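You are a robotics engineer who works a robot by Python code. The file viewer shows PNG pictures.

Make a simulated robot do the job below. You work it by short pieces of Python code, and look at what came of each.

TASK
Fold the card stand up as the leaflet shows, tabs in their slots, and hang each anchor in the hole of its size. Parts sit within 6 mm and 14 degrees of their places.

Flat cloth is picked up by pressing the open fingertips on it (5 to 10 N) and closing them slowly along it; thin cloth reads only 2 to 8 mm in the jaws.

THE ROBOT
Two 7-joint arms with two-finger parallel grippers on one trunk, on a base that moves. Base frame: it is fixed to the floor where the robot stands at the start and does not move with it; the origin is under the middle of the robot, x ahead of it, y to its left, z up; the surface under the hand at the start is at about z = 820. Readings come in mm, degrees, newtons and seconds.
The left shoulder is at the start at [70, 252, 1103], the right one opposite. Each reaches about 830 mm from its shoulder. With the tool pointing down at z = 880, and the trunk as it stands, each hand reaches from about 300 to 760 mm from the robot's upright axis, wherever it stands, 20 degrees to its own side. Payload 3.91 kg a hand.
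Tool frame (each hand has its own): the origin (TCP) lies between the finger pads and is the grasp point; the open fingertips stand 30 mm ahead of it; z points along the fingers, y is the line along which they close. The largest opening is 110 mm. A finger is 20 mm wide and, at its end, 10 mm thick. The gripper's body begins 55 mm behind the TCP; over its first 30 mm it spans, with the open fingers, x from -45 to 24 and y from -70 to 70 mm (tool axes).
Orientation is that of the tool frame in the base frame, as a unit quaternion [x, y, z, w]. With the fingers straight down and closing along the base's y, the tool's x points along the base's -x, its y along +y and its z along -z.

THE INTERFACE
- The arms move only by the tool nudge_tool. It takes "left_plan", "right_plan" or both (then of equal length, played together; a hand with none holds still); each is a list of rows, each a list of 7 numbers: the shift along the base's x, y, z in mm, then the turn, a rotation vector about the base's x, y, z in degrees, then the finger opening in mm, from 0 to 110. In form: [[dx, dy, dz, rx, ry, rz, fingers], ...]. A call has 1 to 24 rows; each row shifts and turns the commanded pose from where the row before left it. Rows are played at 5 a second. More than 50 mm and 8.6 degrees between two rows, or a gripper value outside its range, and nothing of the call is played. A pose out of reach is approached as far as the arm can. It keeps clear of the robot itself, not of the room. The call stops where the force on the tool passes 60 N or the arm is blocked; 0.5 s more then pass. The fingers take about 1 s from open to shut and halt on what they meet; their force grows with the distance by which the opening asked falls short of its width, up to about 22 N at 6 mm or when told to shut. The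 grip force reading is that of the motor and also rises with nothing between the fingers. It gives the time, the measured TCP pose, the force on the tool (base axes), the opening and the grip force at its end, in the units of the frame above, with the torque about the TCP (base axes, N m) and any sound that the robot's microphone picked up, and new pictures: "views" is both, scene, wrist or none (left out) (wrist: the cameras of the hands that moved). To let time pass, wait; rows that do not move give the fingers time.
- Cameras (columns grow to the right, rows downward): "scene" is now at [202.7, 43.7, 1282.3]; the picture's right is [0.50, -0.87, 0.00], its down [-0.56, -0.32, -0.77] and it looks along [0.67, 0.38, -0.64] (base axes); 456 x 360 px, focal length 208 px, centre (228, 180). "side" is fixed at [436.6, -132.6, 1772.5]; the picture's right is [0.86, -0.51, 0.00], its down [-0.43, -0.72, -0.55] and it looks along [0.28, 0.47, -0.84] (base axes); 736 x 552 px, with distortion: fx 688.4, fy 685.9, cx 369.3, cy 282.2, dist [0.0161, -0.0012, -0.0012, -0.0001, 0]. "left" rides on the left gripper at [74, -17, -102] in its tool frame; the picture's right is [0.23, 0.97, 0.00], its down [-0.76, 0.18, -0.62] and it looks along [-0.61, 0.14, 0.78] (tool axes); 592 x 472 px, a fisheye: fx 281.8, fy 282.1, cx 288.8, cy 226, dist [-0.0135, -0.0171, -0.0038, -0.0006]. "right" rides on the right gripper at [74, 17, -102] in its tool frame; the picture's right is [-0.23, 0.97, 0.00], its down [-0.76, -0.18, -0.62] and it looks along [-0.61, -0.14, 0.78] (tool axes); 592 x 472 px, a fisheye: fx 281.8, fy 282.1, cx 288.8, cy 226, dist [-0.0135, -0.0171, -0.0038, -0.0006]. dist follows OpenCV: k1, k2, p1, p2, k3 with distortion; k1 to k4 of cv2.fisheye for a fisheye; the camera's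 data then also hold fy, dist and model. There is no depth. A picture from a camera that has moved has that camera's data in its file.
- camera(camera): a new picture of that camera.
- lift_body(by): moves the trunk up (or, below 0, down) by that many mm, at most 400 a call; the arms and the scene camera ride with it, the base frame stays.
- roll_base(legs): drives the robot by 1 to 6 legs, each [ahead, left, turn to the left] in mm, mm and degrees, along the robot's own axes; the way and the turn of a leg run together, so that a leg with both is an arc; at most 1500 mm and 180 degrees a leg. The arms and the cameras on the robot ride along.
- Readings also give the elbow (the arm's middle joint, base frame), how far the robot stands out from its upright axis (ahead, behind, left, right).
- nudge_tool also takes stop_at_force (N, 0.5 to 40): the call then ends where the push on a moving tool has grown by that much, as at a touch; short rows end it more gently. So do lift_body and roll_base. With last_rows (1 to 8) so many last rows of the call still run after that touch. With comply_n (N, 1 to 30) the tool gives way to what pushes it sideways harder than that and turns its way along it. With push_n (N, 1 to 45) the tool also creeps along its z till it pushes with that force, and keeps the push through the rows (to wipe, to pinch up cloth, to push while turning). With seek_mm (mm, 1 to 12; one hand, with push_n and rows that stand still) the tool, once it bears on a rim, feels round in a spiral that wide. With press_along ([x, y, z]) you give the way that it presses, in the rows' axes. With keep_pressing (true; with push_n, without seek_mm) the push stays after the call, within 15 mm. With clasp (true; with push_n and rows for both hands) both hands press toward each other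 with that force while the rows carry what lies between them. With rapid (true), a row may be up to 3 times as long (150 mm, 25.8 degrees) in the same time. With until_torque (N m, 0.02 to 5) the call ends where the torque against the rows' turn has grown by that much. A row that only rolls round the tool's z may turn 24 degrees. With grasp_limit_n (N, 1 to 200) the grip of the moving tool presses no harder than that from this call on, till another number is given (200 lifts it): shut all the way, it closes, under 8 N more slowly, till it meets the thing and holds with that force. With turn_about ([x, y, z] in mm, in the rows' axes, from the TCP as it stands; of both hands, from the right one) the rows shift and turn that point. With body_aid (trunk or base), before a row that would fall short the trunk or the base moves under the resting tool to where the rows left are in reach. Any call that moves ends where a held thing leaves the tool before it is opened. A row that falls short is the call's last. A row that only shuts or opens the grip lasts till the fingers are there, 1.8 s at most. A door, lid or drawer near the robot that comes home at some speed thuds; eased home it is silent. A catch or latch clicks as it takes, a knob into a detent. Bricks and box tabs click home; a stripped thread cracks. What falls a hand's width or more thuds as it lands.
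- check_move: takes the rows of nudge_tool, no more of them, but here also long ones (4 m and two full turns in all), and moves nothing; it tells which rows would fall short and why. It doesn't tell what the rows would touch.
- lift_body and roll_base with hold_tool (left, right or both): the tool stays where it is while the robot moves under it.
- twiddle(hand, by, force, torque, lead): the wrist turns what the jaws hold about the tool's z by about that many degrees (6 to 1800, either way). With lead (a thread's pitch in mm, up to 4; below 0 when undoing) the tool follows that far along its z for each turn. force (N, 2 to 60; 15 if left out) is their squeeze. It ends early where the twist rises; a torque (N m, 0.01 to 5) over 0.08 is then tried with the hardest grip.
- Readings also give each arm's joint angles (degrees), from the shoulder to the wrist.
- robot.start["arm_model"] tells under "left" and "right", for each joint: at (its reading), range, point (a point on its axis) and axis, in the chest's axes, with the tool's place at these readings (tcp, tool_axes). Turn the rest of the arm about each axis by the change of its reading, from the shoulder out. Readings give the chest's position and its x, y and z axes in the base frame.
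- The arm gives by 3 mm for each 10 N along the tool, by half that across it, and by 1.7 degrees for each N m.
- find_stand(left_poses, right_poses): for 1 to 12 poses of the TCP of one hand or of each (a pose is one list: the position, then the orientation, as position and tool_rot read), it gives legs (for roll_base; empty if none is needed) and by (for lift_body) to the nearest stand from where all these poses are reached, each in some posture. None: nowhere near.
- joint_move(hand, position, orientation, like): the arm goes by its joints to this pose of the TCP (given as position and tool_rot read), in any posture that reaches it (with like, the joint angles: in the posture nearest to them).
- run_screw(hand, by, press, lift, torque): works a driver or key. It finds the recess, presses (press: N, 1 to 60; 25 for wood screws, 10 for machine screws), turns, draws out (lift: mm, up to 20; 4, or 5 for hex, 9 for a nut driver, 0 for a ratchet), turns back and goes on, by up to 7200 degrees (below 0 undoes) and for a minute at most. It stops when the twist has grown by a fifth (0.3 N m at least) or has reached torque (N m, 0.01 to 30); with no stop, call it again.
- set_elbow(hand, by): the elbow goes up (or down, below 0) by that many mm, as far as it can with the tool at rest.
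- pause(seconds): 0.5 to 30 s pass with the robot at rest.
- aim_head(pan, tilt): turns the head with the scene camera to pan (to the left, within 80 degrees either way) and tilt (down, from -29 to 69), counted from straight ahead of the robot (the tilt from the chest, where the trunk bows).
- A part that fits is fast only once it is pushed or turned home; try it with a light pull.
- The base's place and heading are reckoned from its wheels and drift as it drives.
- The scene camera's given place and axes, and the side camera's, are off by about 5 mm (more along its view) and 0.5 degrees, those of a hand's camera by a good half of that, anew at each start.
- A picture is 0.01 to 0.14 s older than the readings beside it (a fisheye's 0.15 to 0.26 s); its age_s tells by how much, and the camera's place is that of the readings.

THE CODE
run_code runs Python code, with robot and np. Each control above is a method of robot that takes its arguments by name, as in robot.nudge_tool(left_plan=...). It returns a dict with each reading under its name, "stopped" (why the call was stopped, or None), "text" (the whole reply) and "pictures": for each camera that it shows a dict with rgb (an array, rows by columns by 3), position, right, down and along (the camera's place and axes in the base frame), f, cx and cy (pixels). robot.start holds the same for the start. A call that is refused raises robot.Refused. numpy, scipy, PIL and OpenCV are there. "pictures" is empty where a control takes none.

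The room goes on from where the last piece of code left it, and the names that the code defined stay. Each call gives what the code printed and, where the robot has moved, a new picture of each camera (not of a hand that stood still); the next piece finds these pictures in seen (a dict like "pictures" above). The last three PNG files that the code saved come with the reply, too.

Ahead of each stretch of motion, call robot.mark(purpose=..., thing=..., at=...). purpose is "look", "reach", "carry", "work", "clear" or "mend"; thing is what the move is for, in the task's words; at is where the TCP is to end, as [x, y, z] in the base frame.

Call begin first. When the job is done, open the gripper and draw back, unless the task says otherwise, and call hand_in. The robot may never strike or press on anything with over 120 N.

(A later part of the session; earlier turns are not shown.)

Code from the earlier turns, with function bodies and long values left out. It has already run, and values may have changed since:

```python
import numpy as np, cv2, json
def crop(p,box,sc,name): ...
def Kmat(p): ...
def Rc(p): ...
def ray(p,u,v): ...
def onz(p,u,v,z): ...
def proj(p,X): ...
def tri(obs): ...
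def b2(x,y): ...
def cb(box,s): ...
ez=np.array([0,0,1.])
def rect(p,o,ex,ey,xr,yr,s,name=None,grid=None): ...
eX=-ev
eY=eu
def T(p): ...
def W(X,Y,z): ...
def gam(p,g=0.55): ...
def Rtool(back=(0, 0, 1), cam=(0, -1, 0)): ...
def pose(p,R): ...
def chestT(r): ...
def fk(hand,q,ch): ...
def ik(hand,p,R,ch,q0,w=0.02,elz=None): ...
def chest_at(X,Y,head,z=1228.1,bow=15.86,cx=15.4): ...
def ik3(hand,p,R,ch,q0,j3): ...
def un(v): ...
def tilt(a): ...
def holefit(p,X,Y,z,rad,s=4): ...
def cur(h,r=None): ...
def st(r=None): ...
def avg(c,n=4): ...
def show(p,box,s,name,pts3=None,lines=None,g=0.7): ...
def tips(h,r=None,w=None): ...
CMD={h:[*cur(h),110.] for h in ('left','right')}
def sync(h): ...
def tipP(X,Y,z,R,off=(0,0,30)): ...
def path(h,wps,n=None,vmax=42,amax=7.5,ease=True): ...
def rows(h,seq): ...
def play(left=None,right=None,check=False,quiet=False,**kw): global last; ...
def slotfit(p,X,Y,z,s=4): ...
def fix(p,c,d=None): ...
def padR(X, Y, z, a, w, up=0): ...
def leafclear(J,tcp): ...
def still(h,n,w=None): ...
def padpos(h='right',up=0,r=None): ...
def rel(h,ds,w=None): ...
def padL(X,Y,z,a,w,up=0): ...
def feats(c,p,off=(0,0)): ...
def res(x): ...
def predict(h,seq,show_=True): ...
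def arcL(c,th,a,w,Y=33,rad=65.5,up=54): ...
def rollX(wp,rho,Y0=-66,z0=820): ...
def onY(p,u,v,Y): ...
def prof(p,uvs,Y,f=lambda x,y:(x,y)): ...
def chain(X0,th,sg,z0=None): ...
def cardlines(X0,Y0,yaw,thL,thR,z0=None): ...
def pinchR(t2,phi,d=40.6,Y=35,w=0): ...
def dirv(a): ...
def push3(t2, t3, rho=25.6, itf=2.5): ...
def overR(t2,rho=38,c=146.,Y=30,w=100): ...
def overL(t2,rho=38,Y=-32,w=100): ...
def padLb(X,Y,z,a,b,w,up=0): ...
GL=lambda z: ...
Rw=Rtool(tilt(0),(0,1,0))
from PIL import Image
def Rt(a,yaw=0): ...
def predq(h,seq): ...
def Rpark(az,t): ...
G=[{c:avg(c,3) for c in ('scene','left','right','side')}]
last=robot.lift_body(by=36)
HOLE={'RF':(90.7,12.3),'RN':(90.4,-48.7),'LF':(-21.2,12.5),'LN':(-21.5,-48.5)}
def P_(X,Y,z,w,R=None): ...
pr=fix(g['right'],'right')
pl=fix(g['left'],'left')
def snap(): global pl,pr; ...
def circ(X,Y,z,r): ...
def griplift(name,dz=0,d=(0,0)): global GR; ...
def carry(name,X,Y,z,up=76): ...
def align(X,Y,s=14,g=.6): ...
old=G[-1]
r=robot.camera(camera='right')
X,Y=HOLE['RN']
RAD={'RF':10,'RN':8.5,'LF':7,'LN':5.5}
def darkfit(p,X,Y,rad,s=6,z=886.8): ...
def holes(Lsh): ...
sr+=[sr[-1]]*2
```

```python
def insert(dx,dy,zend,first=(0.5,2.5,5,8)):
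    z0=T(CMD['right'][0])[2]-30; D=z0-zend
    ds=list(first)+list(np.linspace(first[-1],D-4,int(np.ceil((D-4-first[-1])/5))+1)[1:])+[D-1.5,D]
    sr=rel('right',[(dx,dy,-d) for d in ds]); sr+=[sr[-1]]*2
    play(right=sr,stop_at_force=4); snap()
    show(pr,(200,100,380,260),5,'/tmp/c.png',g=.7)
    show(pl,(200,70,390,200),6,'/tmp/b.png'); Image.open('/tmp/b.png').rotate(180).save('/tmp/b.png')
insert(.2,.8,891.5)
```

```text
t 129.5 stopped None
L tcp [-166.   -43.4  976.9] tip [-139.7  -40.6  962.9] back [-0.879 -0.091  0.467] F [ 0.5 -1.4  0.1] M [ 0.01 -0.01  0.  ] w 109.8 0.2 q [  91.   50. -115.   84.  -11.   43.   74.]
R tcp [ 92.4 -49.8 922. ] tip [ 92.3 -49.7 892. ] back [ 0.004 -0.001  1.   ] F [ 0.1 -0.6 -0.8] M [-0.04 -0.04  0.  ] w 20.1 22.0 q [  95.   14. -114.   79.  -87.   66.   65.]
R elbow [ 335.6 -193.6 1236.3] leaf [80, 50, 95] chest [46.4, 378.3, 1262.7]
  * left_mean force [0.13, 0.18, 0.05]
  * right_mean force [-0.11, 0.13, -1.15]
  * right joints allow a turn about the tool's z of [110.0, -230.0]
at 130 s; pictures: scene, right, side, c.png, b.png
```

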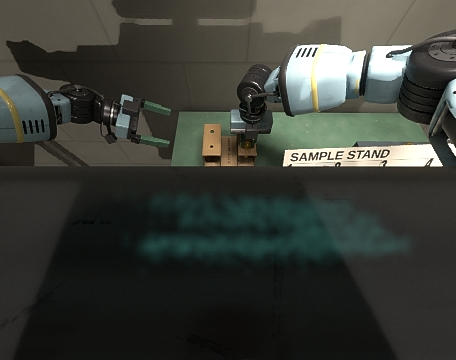

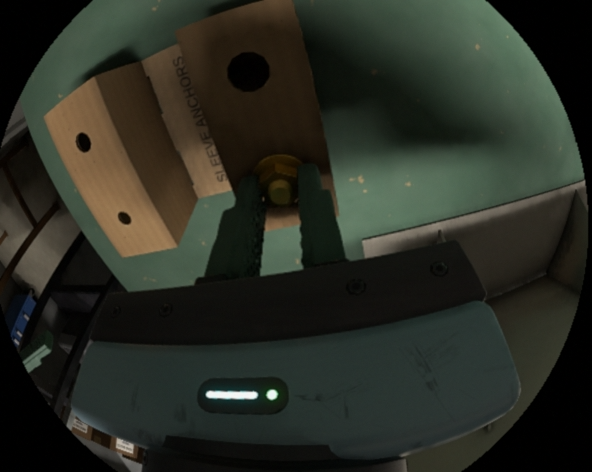

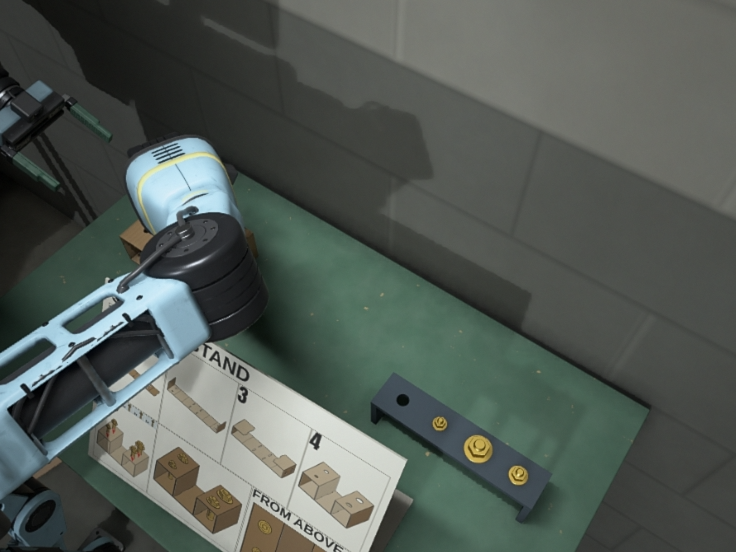

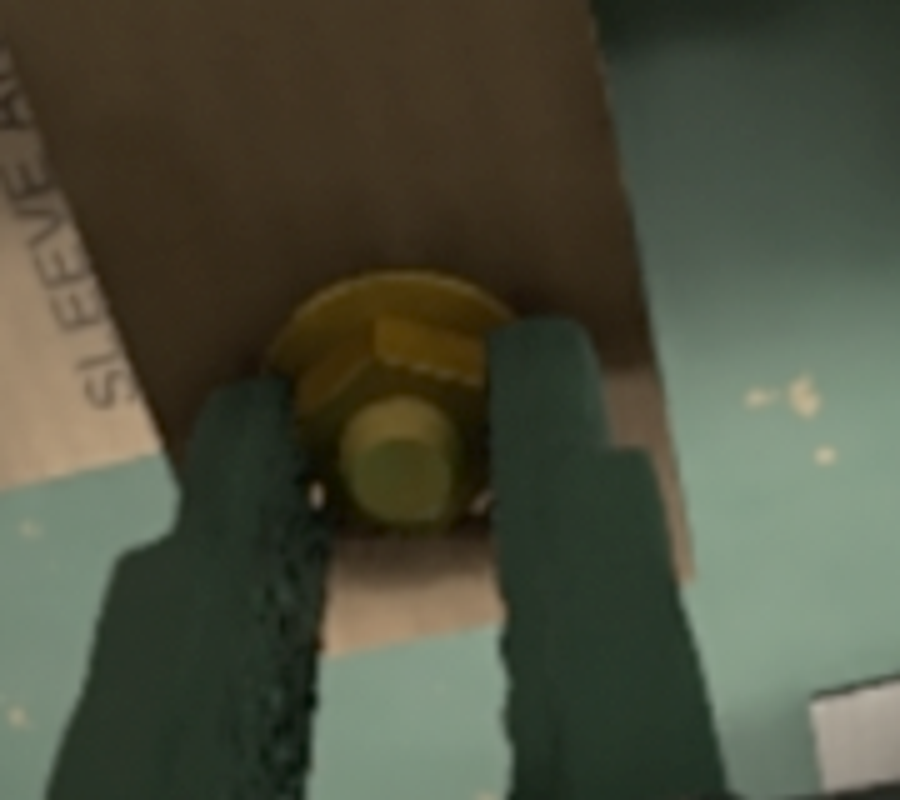

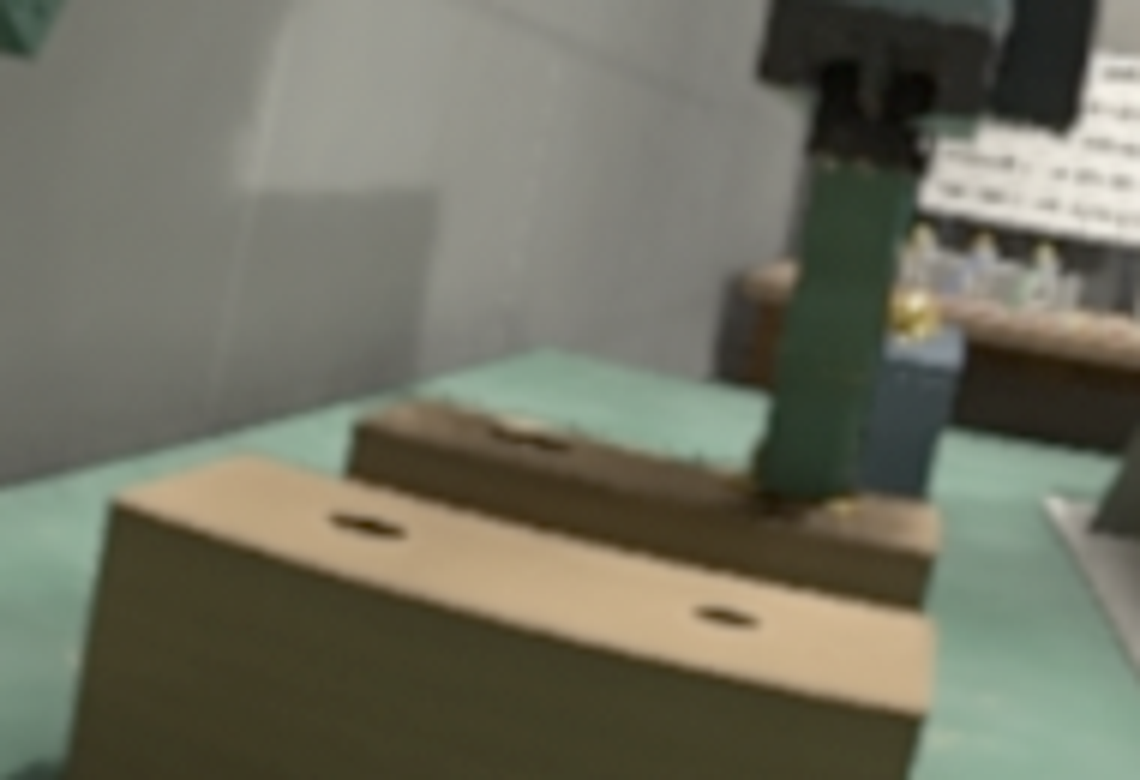

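```python
def release(name,dz,w):
    p0=CMD['right'][0]+dz*ez
    play(right=[[p0,Rw,0]],quiet=True) if dz else None
    robot.mark(purpose='clear',thing=name,at=list(map(float,p0+35*ez)))
    play(right=[[p0,Rw,w]],quiet=True); print('released',last['right_grip_width'],last['stopped'],[ (k,last[k]) for k in last if 'sound' in k])
def fetch(name,X,Y,z,w):
    t=T(CMD['right'][0]); w0=CMD['right'][2]
    sr=[P_(t[0],t[1],t[2]-30+8,w0),P_(t[0],t[1],t[2]-30+26,w0)]
    sv=list(CMD['right']); CMD['right']=list(sr[-1])
    sr+=path('right',[P_(t[0]+25,t[1]-1,940,w0),P_((t[0]+X)/2,(t[1]+Y)/2+8,955,w),P_(X-25,Y+1,945,w),P_(X,Y,925,w)],vmax=46); CMD['right']=sv
    sr+=[P_(X,Y,zz,w) for zz in (913,903,z+2,z,z)]
    c=predict('right',sr); print(len(sr))
    assert c>=3
    robot.mark(purpose='reach',thing=name,at=list(map(float,sr[-1][0])))
    play(right=sr); snap()
    show(pl,(130,120,290,275),4,'/tmp/b.png'); Image.open('/tmp/b.png').rotate(180).save('/tmp/b.png')
    rect(gam(pr,.7),W(0,0,893),eX,-eY,(X-40,X+75),(25,95),10,'/tmp/a.png',5)
release('anchor (second largest)',-1.3,32)
fetch('anchor (largest)',604,-60,896,38)
```

```text
released 32.2 None []
pred right leaf [53, 63, 71, 77, 78, 78, 76, 73, 70, 66, 62, 58, 53, 49, 44, 39, 32, 23, 16, 12, 11, 11] q end [  95.   61. -117.   62.  -77.   65.   -2.]
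22
t 135.4 stopped None
L tcp [-166.   -43.4  976.9] tip [-139.7  -40.6  962.9] back [-0.879 -0.091  0.467] F [ 0.1 -0.1 -0.3] M [-0.05 -0.01 -0.01] w 109.8 0.0 q [  91.   50. -115.   84.  -11.   43.   74.]
R tcp [602.1 -58.2 924.7] tip [602.  -58.2 894.7] back [0.002 0.002 1.   ] F [ 0.7 -0.1 -0.7] M [ 0.03 -0.01 -0.02] w 38.2 0.2 q [  95.   61. -116.   61.  -77.   65.   -2.]
R elbow [ 564.4 -339.1 1238.5] leaf [150, 11, 59] chest [46.5, 377.6, 1261.7]
  * right joints allow a turn about the tool's z of [180.0, -170.0]
at 135 s; pictures: scene, right, side, b.png, a.png
```

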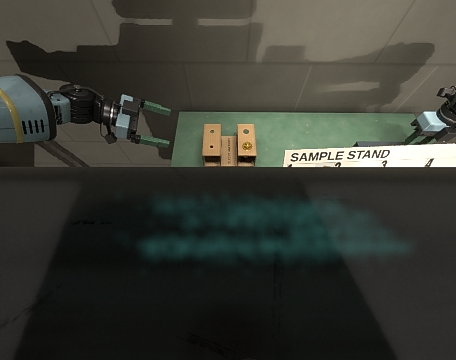

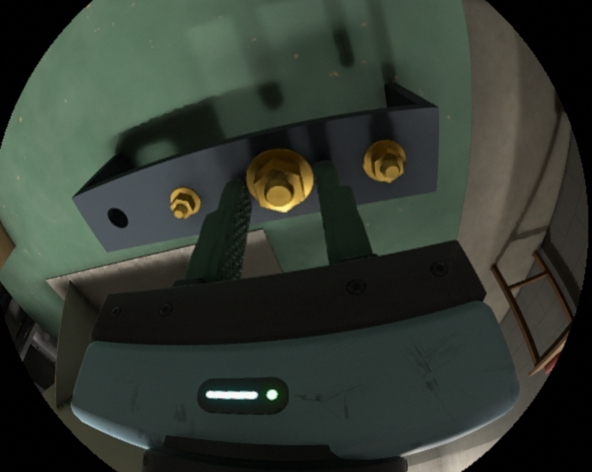

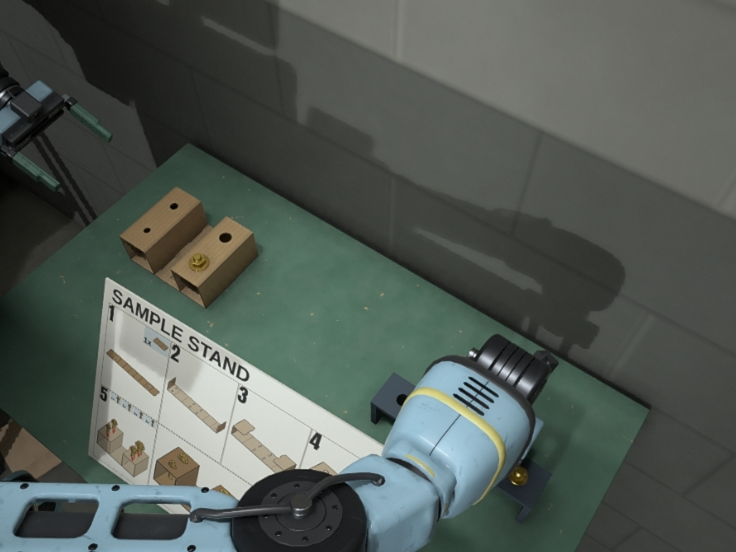

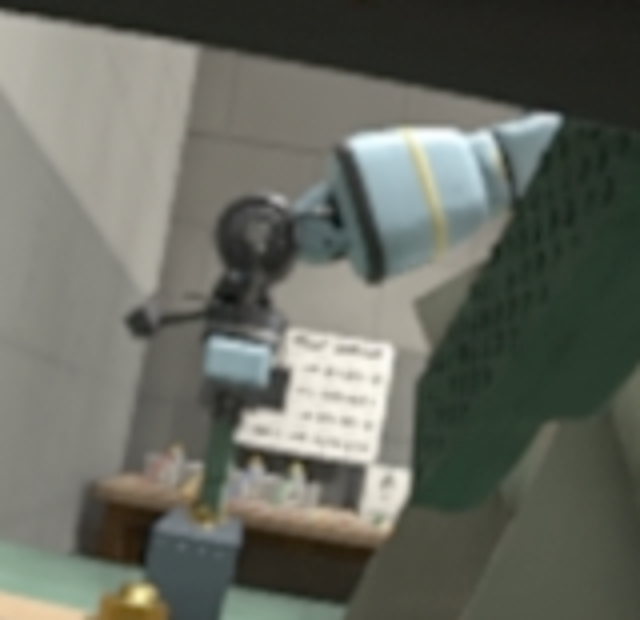

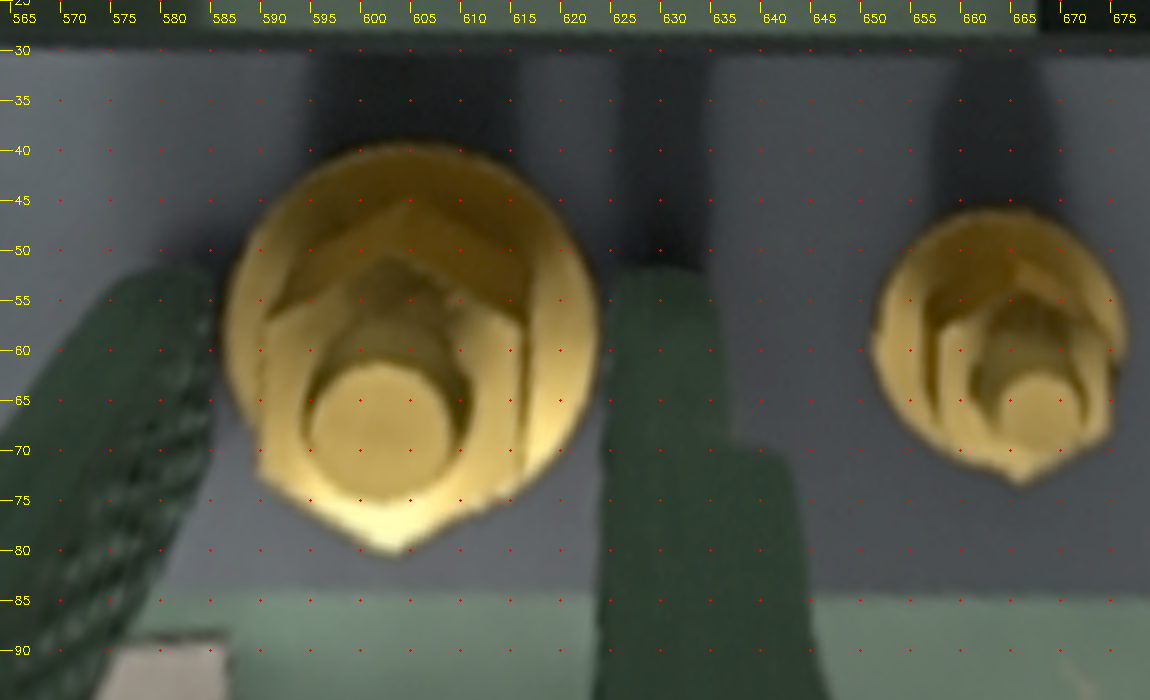

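```python
def carry(name,X,Y,z,up=76):
    p0=CMD['right'][0]; t=T(p0)
    sr=[[p0+d*ez,Rw,0] for d in (5,18,36,up-16,up)]
    sv=list(CMD['right']); CMD['right']=list(sr[-1]); zc=max(t[2]-30+up+5,z+14)
    sr+=path('right',[P_(t[0]-40,t[1]+2,zc,0),P_((X+t[0])/2,(Y+t[1])/2+8,zc,0),P_(X+40,Y-2,zc-2,0),P_(X,Y,z+8,0)],vmax=46); CMD['right']=sv
    sr+=[P_(X,Y,z+2,0)]+[P_(X,Y,z,0)]*2
    c=predict('right',sr); print(len(sr))
    assert play(right=sr,check=True)
    robot.mark(purpose='carry',thing=name,at=list(map(float,tipP(X,Y,891,Rw))))
    play(right=sr); snap()
HOLE={'RF':(92.9,10.6),'RN':(92.7,-50.6),'LF':(-19.6,10.8),'LN':(-19.8,-50.4)}
def hov(k,L):
    holes(L); align(*HOLE[k]); X,Y=HOLE[k]
    rect(gam(pr,.6),W(0,0,886.8),eX,-eY,(X-30,X+30),(-Y-22,-Y+35),14,'/tmp/a.png',5)
w=griplift('anchor (largest)')
if 20<w<27: carry('anchor (largest)',93.1,10.3,957); hov('RF',60)
```

```text
t 136.2 stopped None
L tcp [-166.2  -43.4  976.8] tip [-139.8  -40.7  962.8] back [-0.879 -0.091  0.467] F [-0.2  0.2  0.2] M [ 0.02  0.01 -0.03] w 109.8 0.0 q [  91.   50. -115.   84.  -11.   43.   74.]
R tcp [601.9 -58.1 924.8] tip [601.8 -58.1 894.8] back [0.002 0.002 1.   ] F [-0.1  0.2  0.2] M [-0.02 -0.06 -0.01] w 24.1 21.9 q [  95.   61. -116.   61.  -77.   65.   -2.]
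R elbow [ 564.3 -339.2 1238.6] leaf [150, 11, 58] chest [46.4, 377.7, 1261.7]
  * left_mean force [0.0, 0.15, -0.09]
  * right_mean force [0.05, 0.0, 0.14]
  * right joints allow a turn about the tool's z of [180.0, -170.0]
pred right leaf [16, 25, 38, 55, 57, 53, 52, 60, 69, 79, 84, 89, 93, 99, 104, 109, 113, 116, 112, 108, 104, 103, 103] q end [  99.   10. -110.   65.  -79.   73.   53.]
23
check: every row is in reach
t 140.9 stopped None
L tcp [-166.   -43.3  976.8] tip [-139.6  -40.5  962.8] back [-0.879 -0.091  0.467] F [ 0.4 -0.2  0.1] M [-0.01  0.   -0.03] w 109.8 0.0 q [  91.   50. -115.   84.  -11.   43.   74.]
R tcp [ 93.6  11.6 986.1] tip [ 93.5  11.5 956.1] back [0.002 0.002 1.   ] F [ 0.1  0.2 -0.2] M [-0.01  0.03 -0.02] w 24.1 22.2 q [  99.   10. -111.   64.  -79.   73.   53.]
R elbow [ 311.9 -190.4 1261.9] leaf [105, 103, 153] chest [46.3, 377.5, 1262.0]
  * right joints allow a turn about the tool's z of [120.0, -220.0]
{'RF': (array([92.6, 17.8]), 0.54), 'RN': (array([ 99.9, -41.9]), 0.32), 'LF': (array([-18.9,  13.5]), 0.92), 'LN': (array([-19. , -47.2]), 0.95)} axis end [ 93.4  11.4 896.1]
at 141 s; pictures: scene, right, side, al.png, a.png
```

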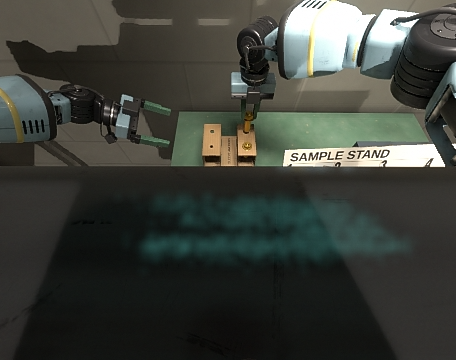

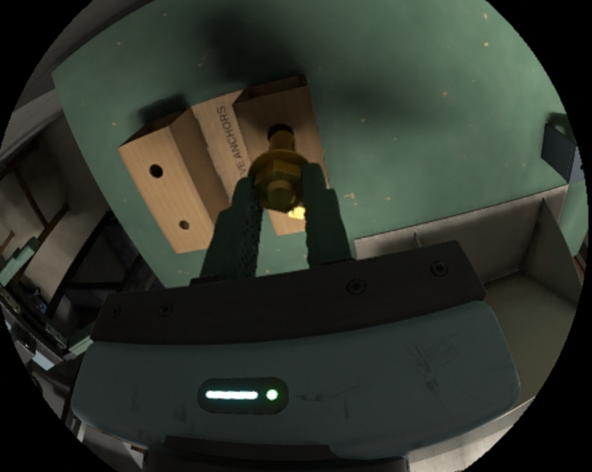

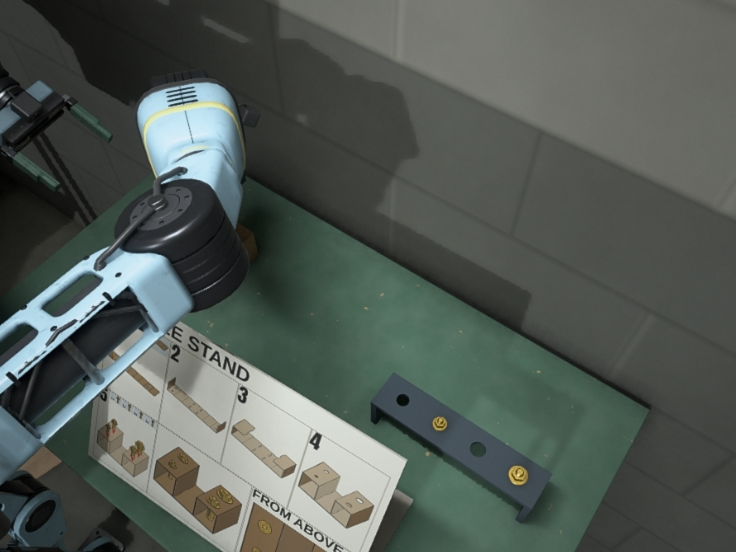

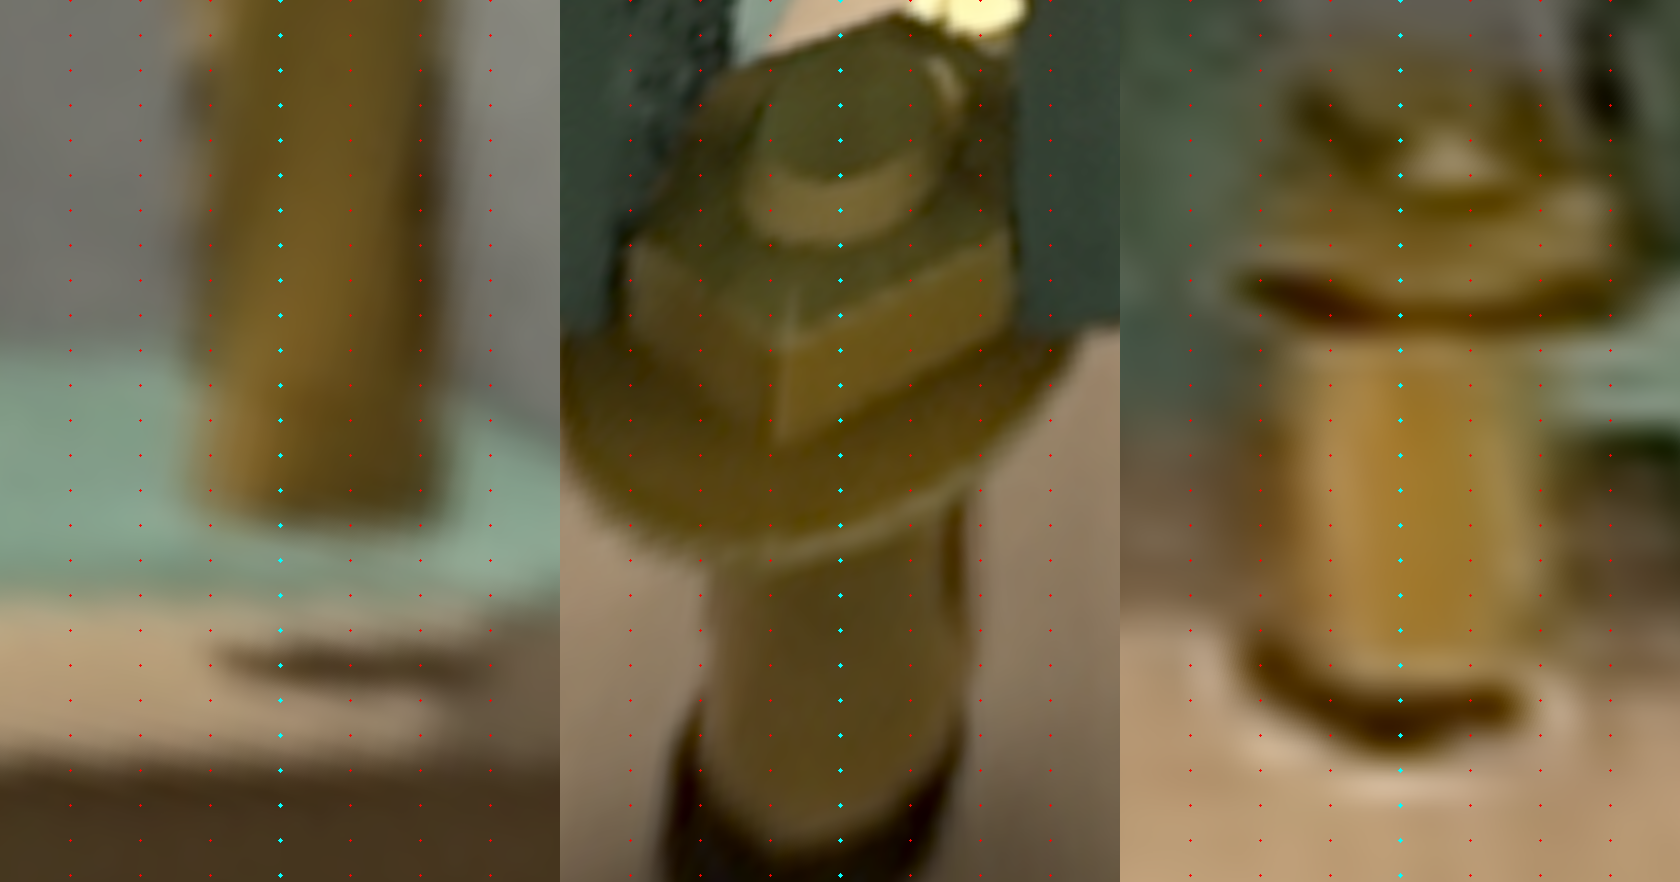

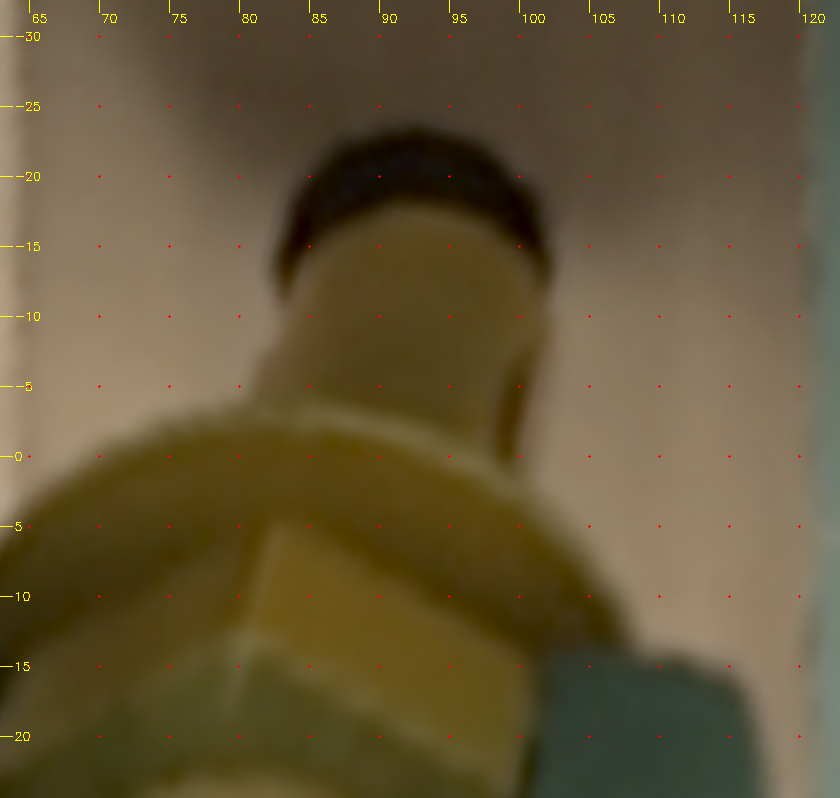

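```python
sr=rel('right',[(-1.2,1.7,-5),(-1.2,1.7,-7)]); sr+=[sr[-1]]
play(right=sr); snap(); hov('RF',60)
```

```text
t 141.6 stopped None
L tcp [-166.   -43.3  976.8] tip [-139.6  -40.5  962.8] back [-0.879 -0.091  0.467] F [ 0.4 -0.1  0.3] M [-0.02 -0.    0.03] w 109.8 0.1 q [  91.   50. -115.   84.  -11.   43.   74.]
R tcp [ 91.6  12.8 980.2] tip [ 91.5  12.7 950.2] back [0.002 0.002 1.   ] F [-0.2 -0.6 -1.6] M [ 0.01  0.01 -0.03] w 24.1 22.2 q [  98.    9. -111.   63.  -79.   72.   52.]
R elbow [ 307.9 -190.2 1256.6] leaf [100, 98, 155] chest [46.3, 377.5, 1262.0]
  * right joints allow a turn about the tool's z of [120.0, -220.0]
{'RF': (array([92.6, 17.8]), 0.49), 'RN': (array([101.4, -55.6]), 0.34), 'LF': (array([-19.3,  13.5]), 0.92), 'LN': (array([-19.3, -47.2]), 0.95)} axis end [ 91.4  12.6 890.2]
at 142 s; pictures: scene, right, side, al.png, a.png
```

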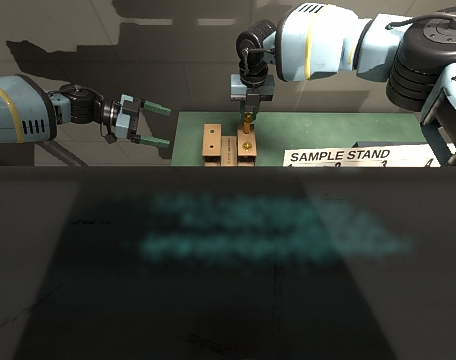

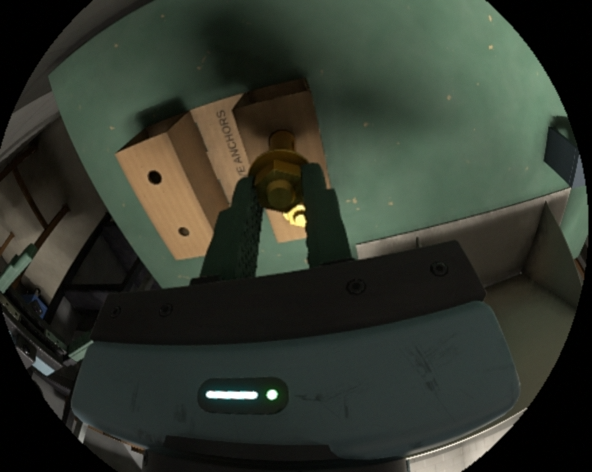

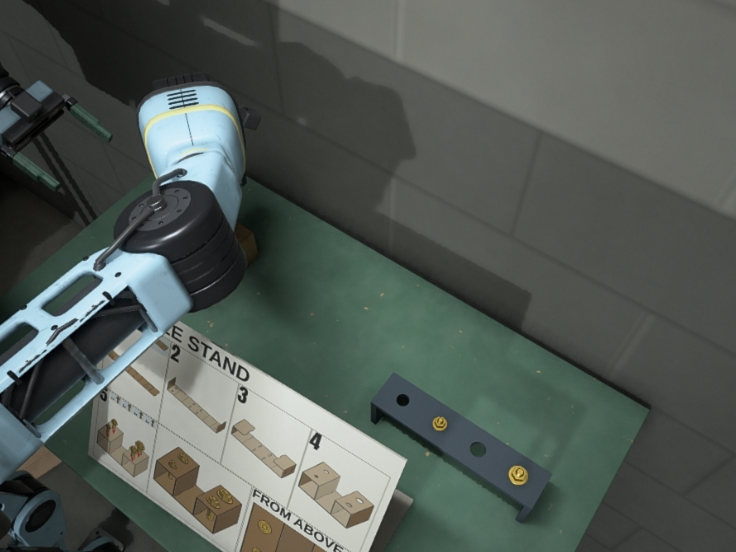

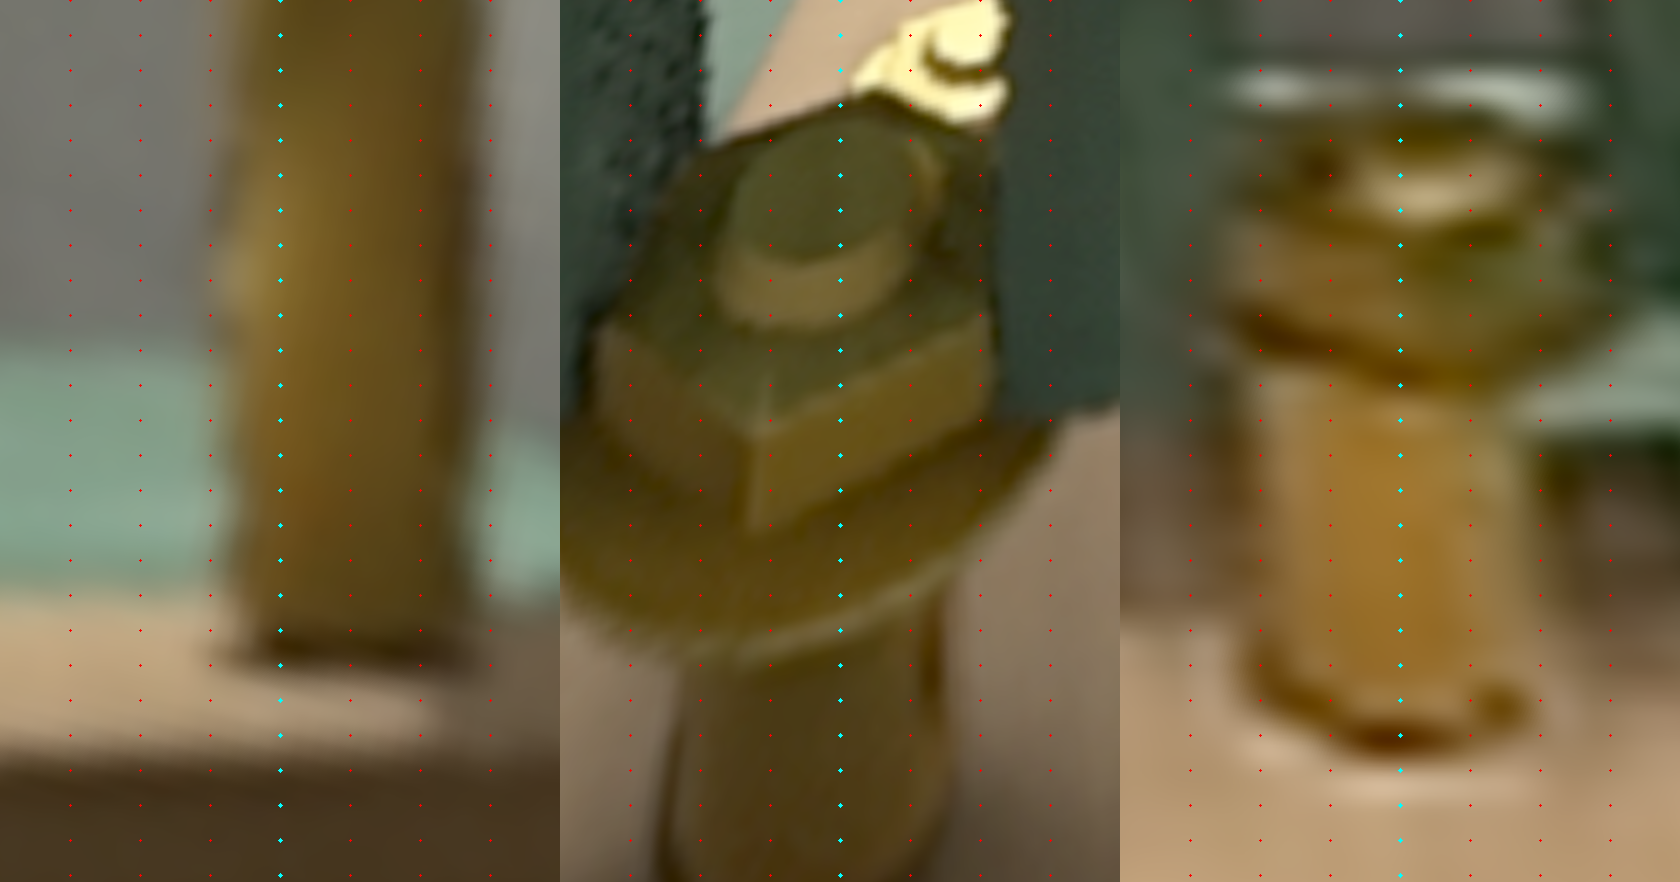

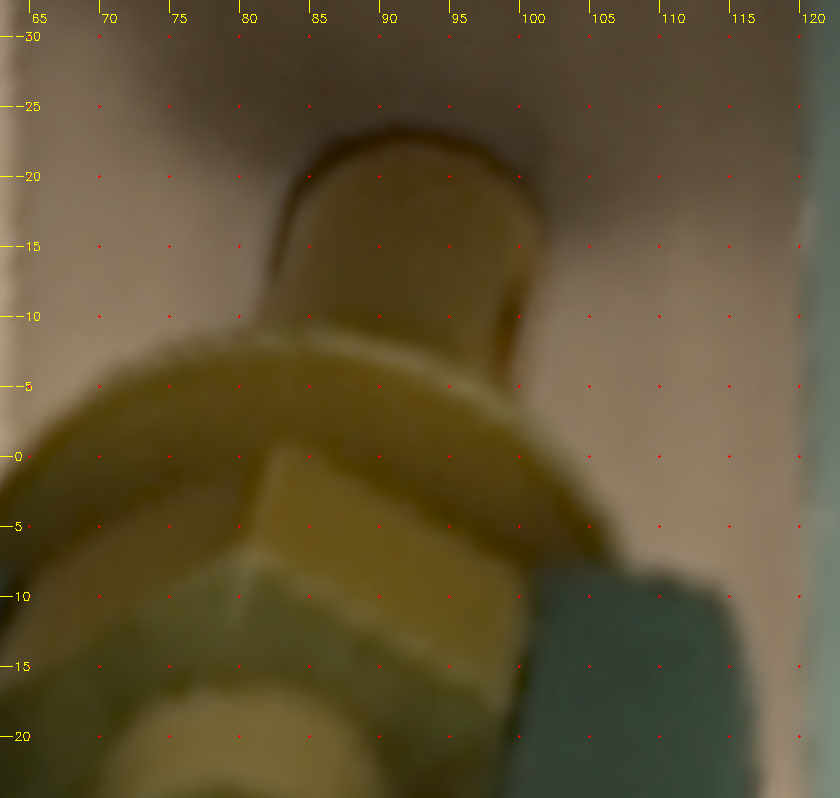

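```python
insert(-.3,-.2,891.3)
```

```text
t 145.4 stopped None
L tcp [-166.1  -43.3  976.8] tip [-139.8  -40.6  962.8] back [-0.879 -0.091  0.467] F [ 0.9 -0.3 -0.4] M [-0.02 -0.01 -0.02] w 109.8 0.1 q [  91.   50. -115.   84.  -11.   43.   74.]
R tcp [ 91.3  12.5 920.5] tip [ 91.1  12.4 890.5] back [0.004 0.001 1.   ] F [-0.2 -0.5 -1.1] M [-0.01  0.06  0.01] w 24.1 22.0 q [  92.    7. -112.   58.  -81.   68.   51.]
R elbow [ 295.9 -191.9 1221. ] leaf [65, 63, 154] chest [46.2, 377.5, 1262.0]
  * left_mean force [-0.18, 0.56, 0.28]
  * right_mean force [0.23, -0.04, -1.63]
  * right joints allow a turn about the tool's z of [120.0, -220.0]
at 145 s; pictures: scene, right, side, c.png, b.png
```

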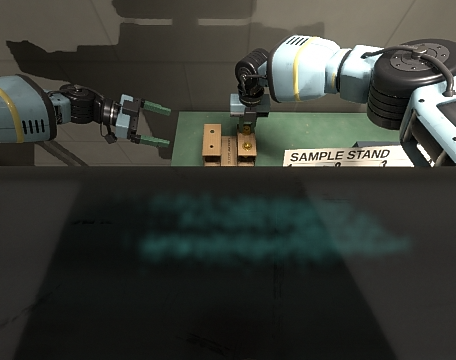

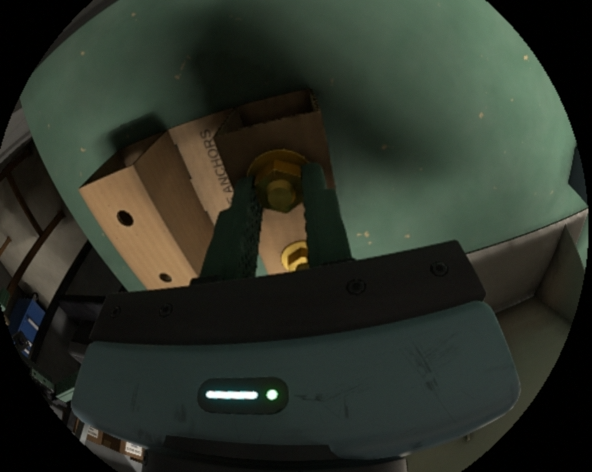

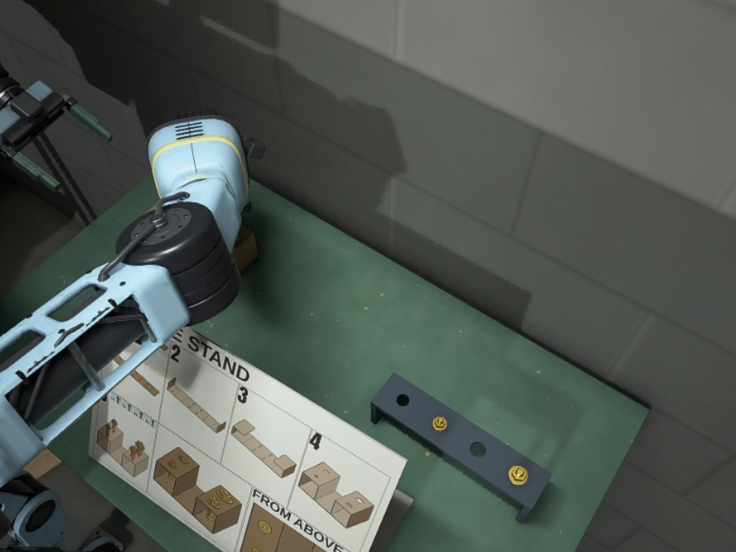

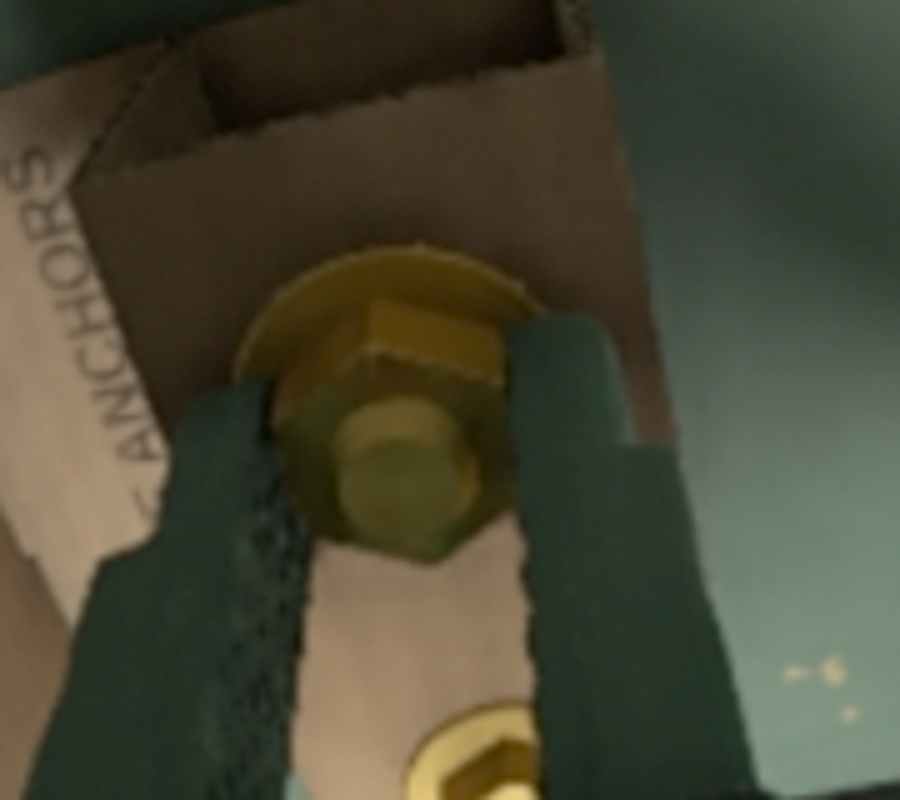

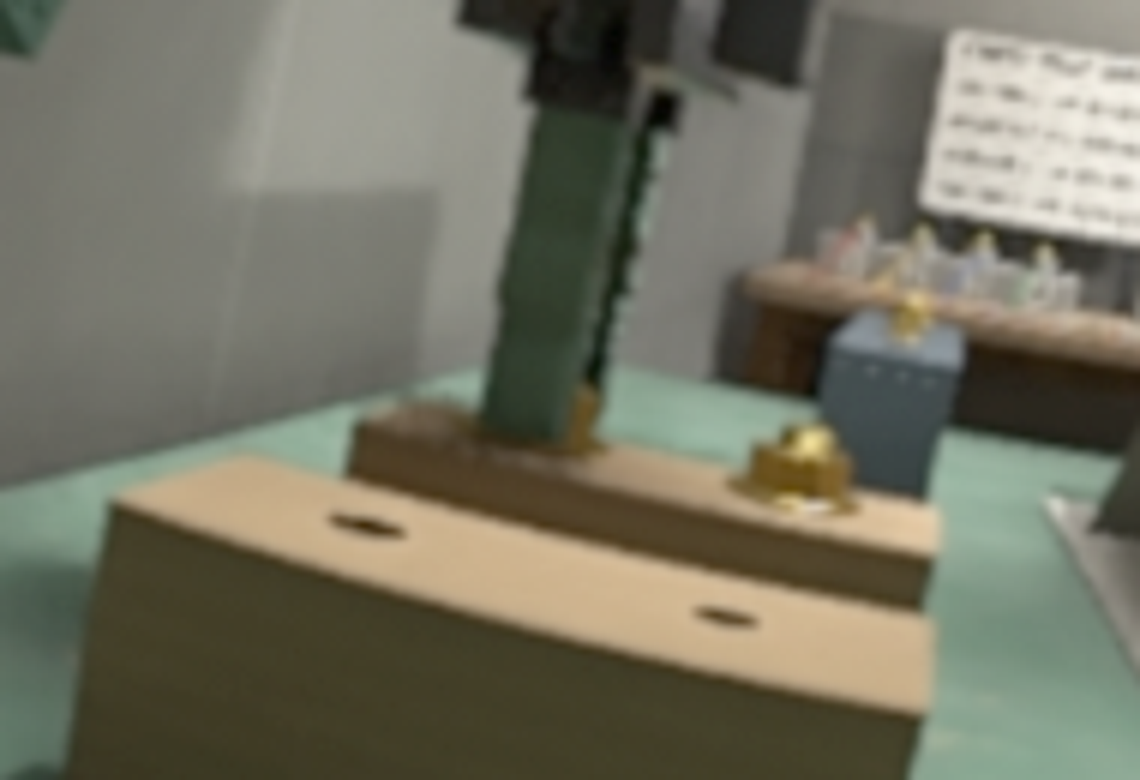

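```python
release('anchor (largest)',0,35)
fetch('anchor (second smallest)',663.6,-60.4,894.8,28)
```

```text
released 35.6 None []
pred right leaf [68, 79, 89, 98, 97, 94, 90, 85, 79, 74, 69, 64, 58, 53, 49, 51, 51, 45, 36, 29, 25, 24, 24] q end [  91.   59. -114.   45.  -71.   67.  -16.]
23
t 150.7 stopped None
L tcp [-166.1  -43.3  976.9] tip [-139.8  -40.6  962.9] back [-0.879 -0.091  0.467] F [0.  0.3 1.2] M [ 0.01  0.02 -0.03] w 109.8 0.1 q [  91.   50. -115.   84.  -11.   43.   74.]
R tcp [662.4 -60.9 924.2] tip [662.4 -60.9 894.2] back [0. 0. 1.] F [-0.1 -0.4 -0.3] M [ 0.03 -0.    0.01] w 29.4 0.1 q [  90.   58. -113.   44.  -71.   67.  -17.]
R elbow [ 554.1 -327.4 1224.3] leaf [131, 23, 87] chest [45.7, 377.3, 1262.4]
  * right joints allow a turn about the tool's z of [190.0, -150.0]
at 151 s; pictures: scene, right, side, b.png, a.png
```

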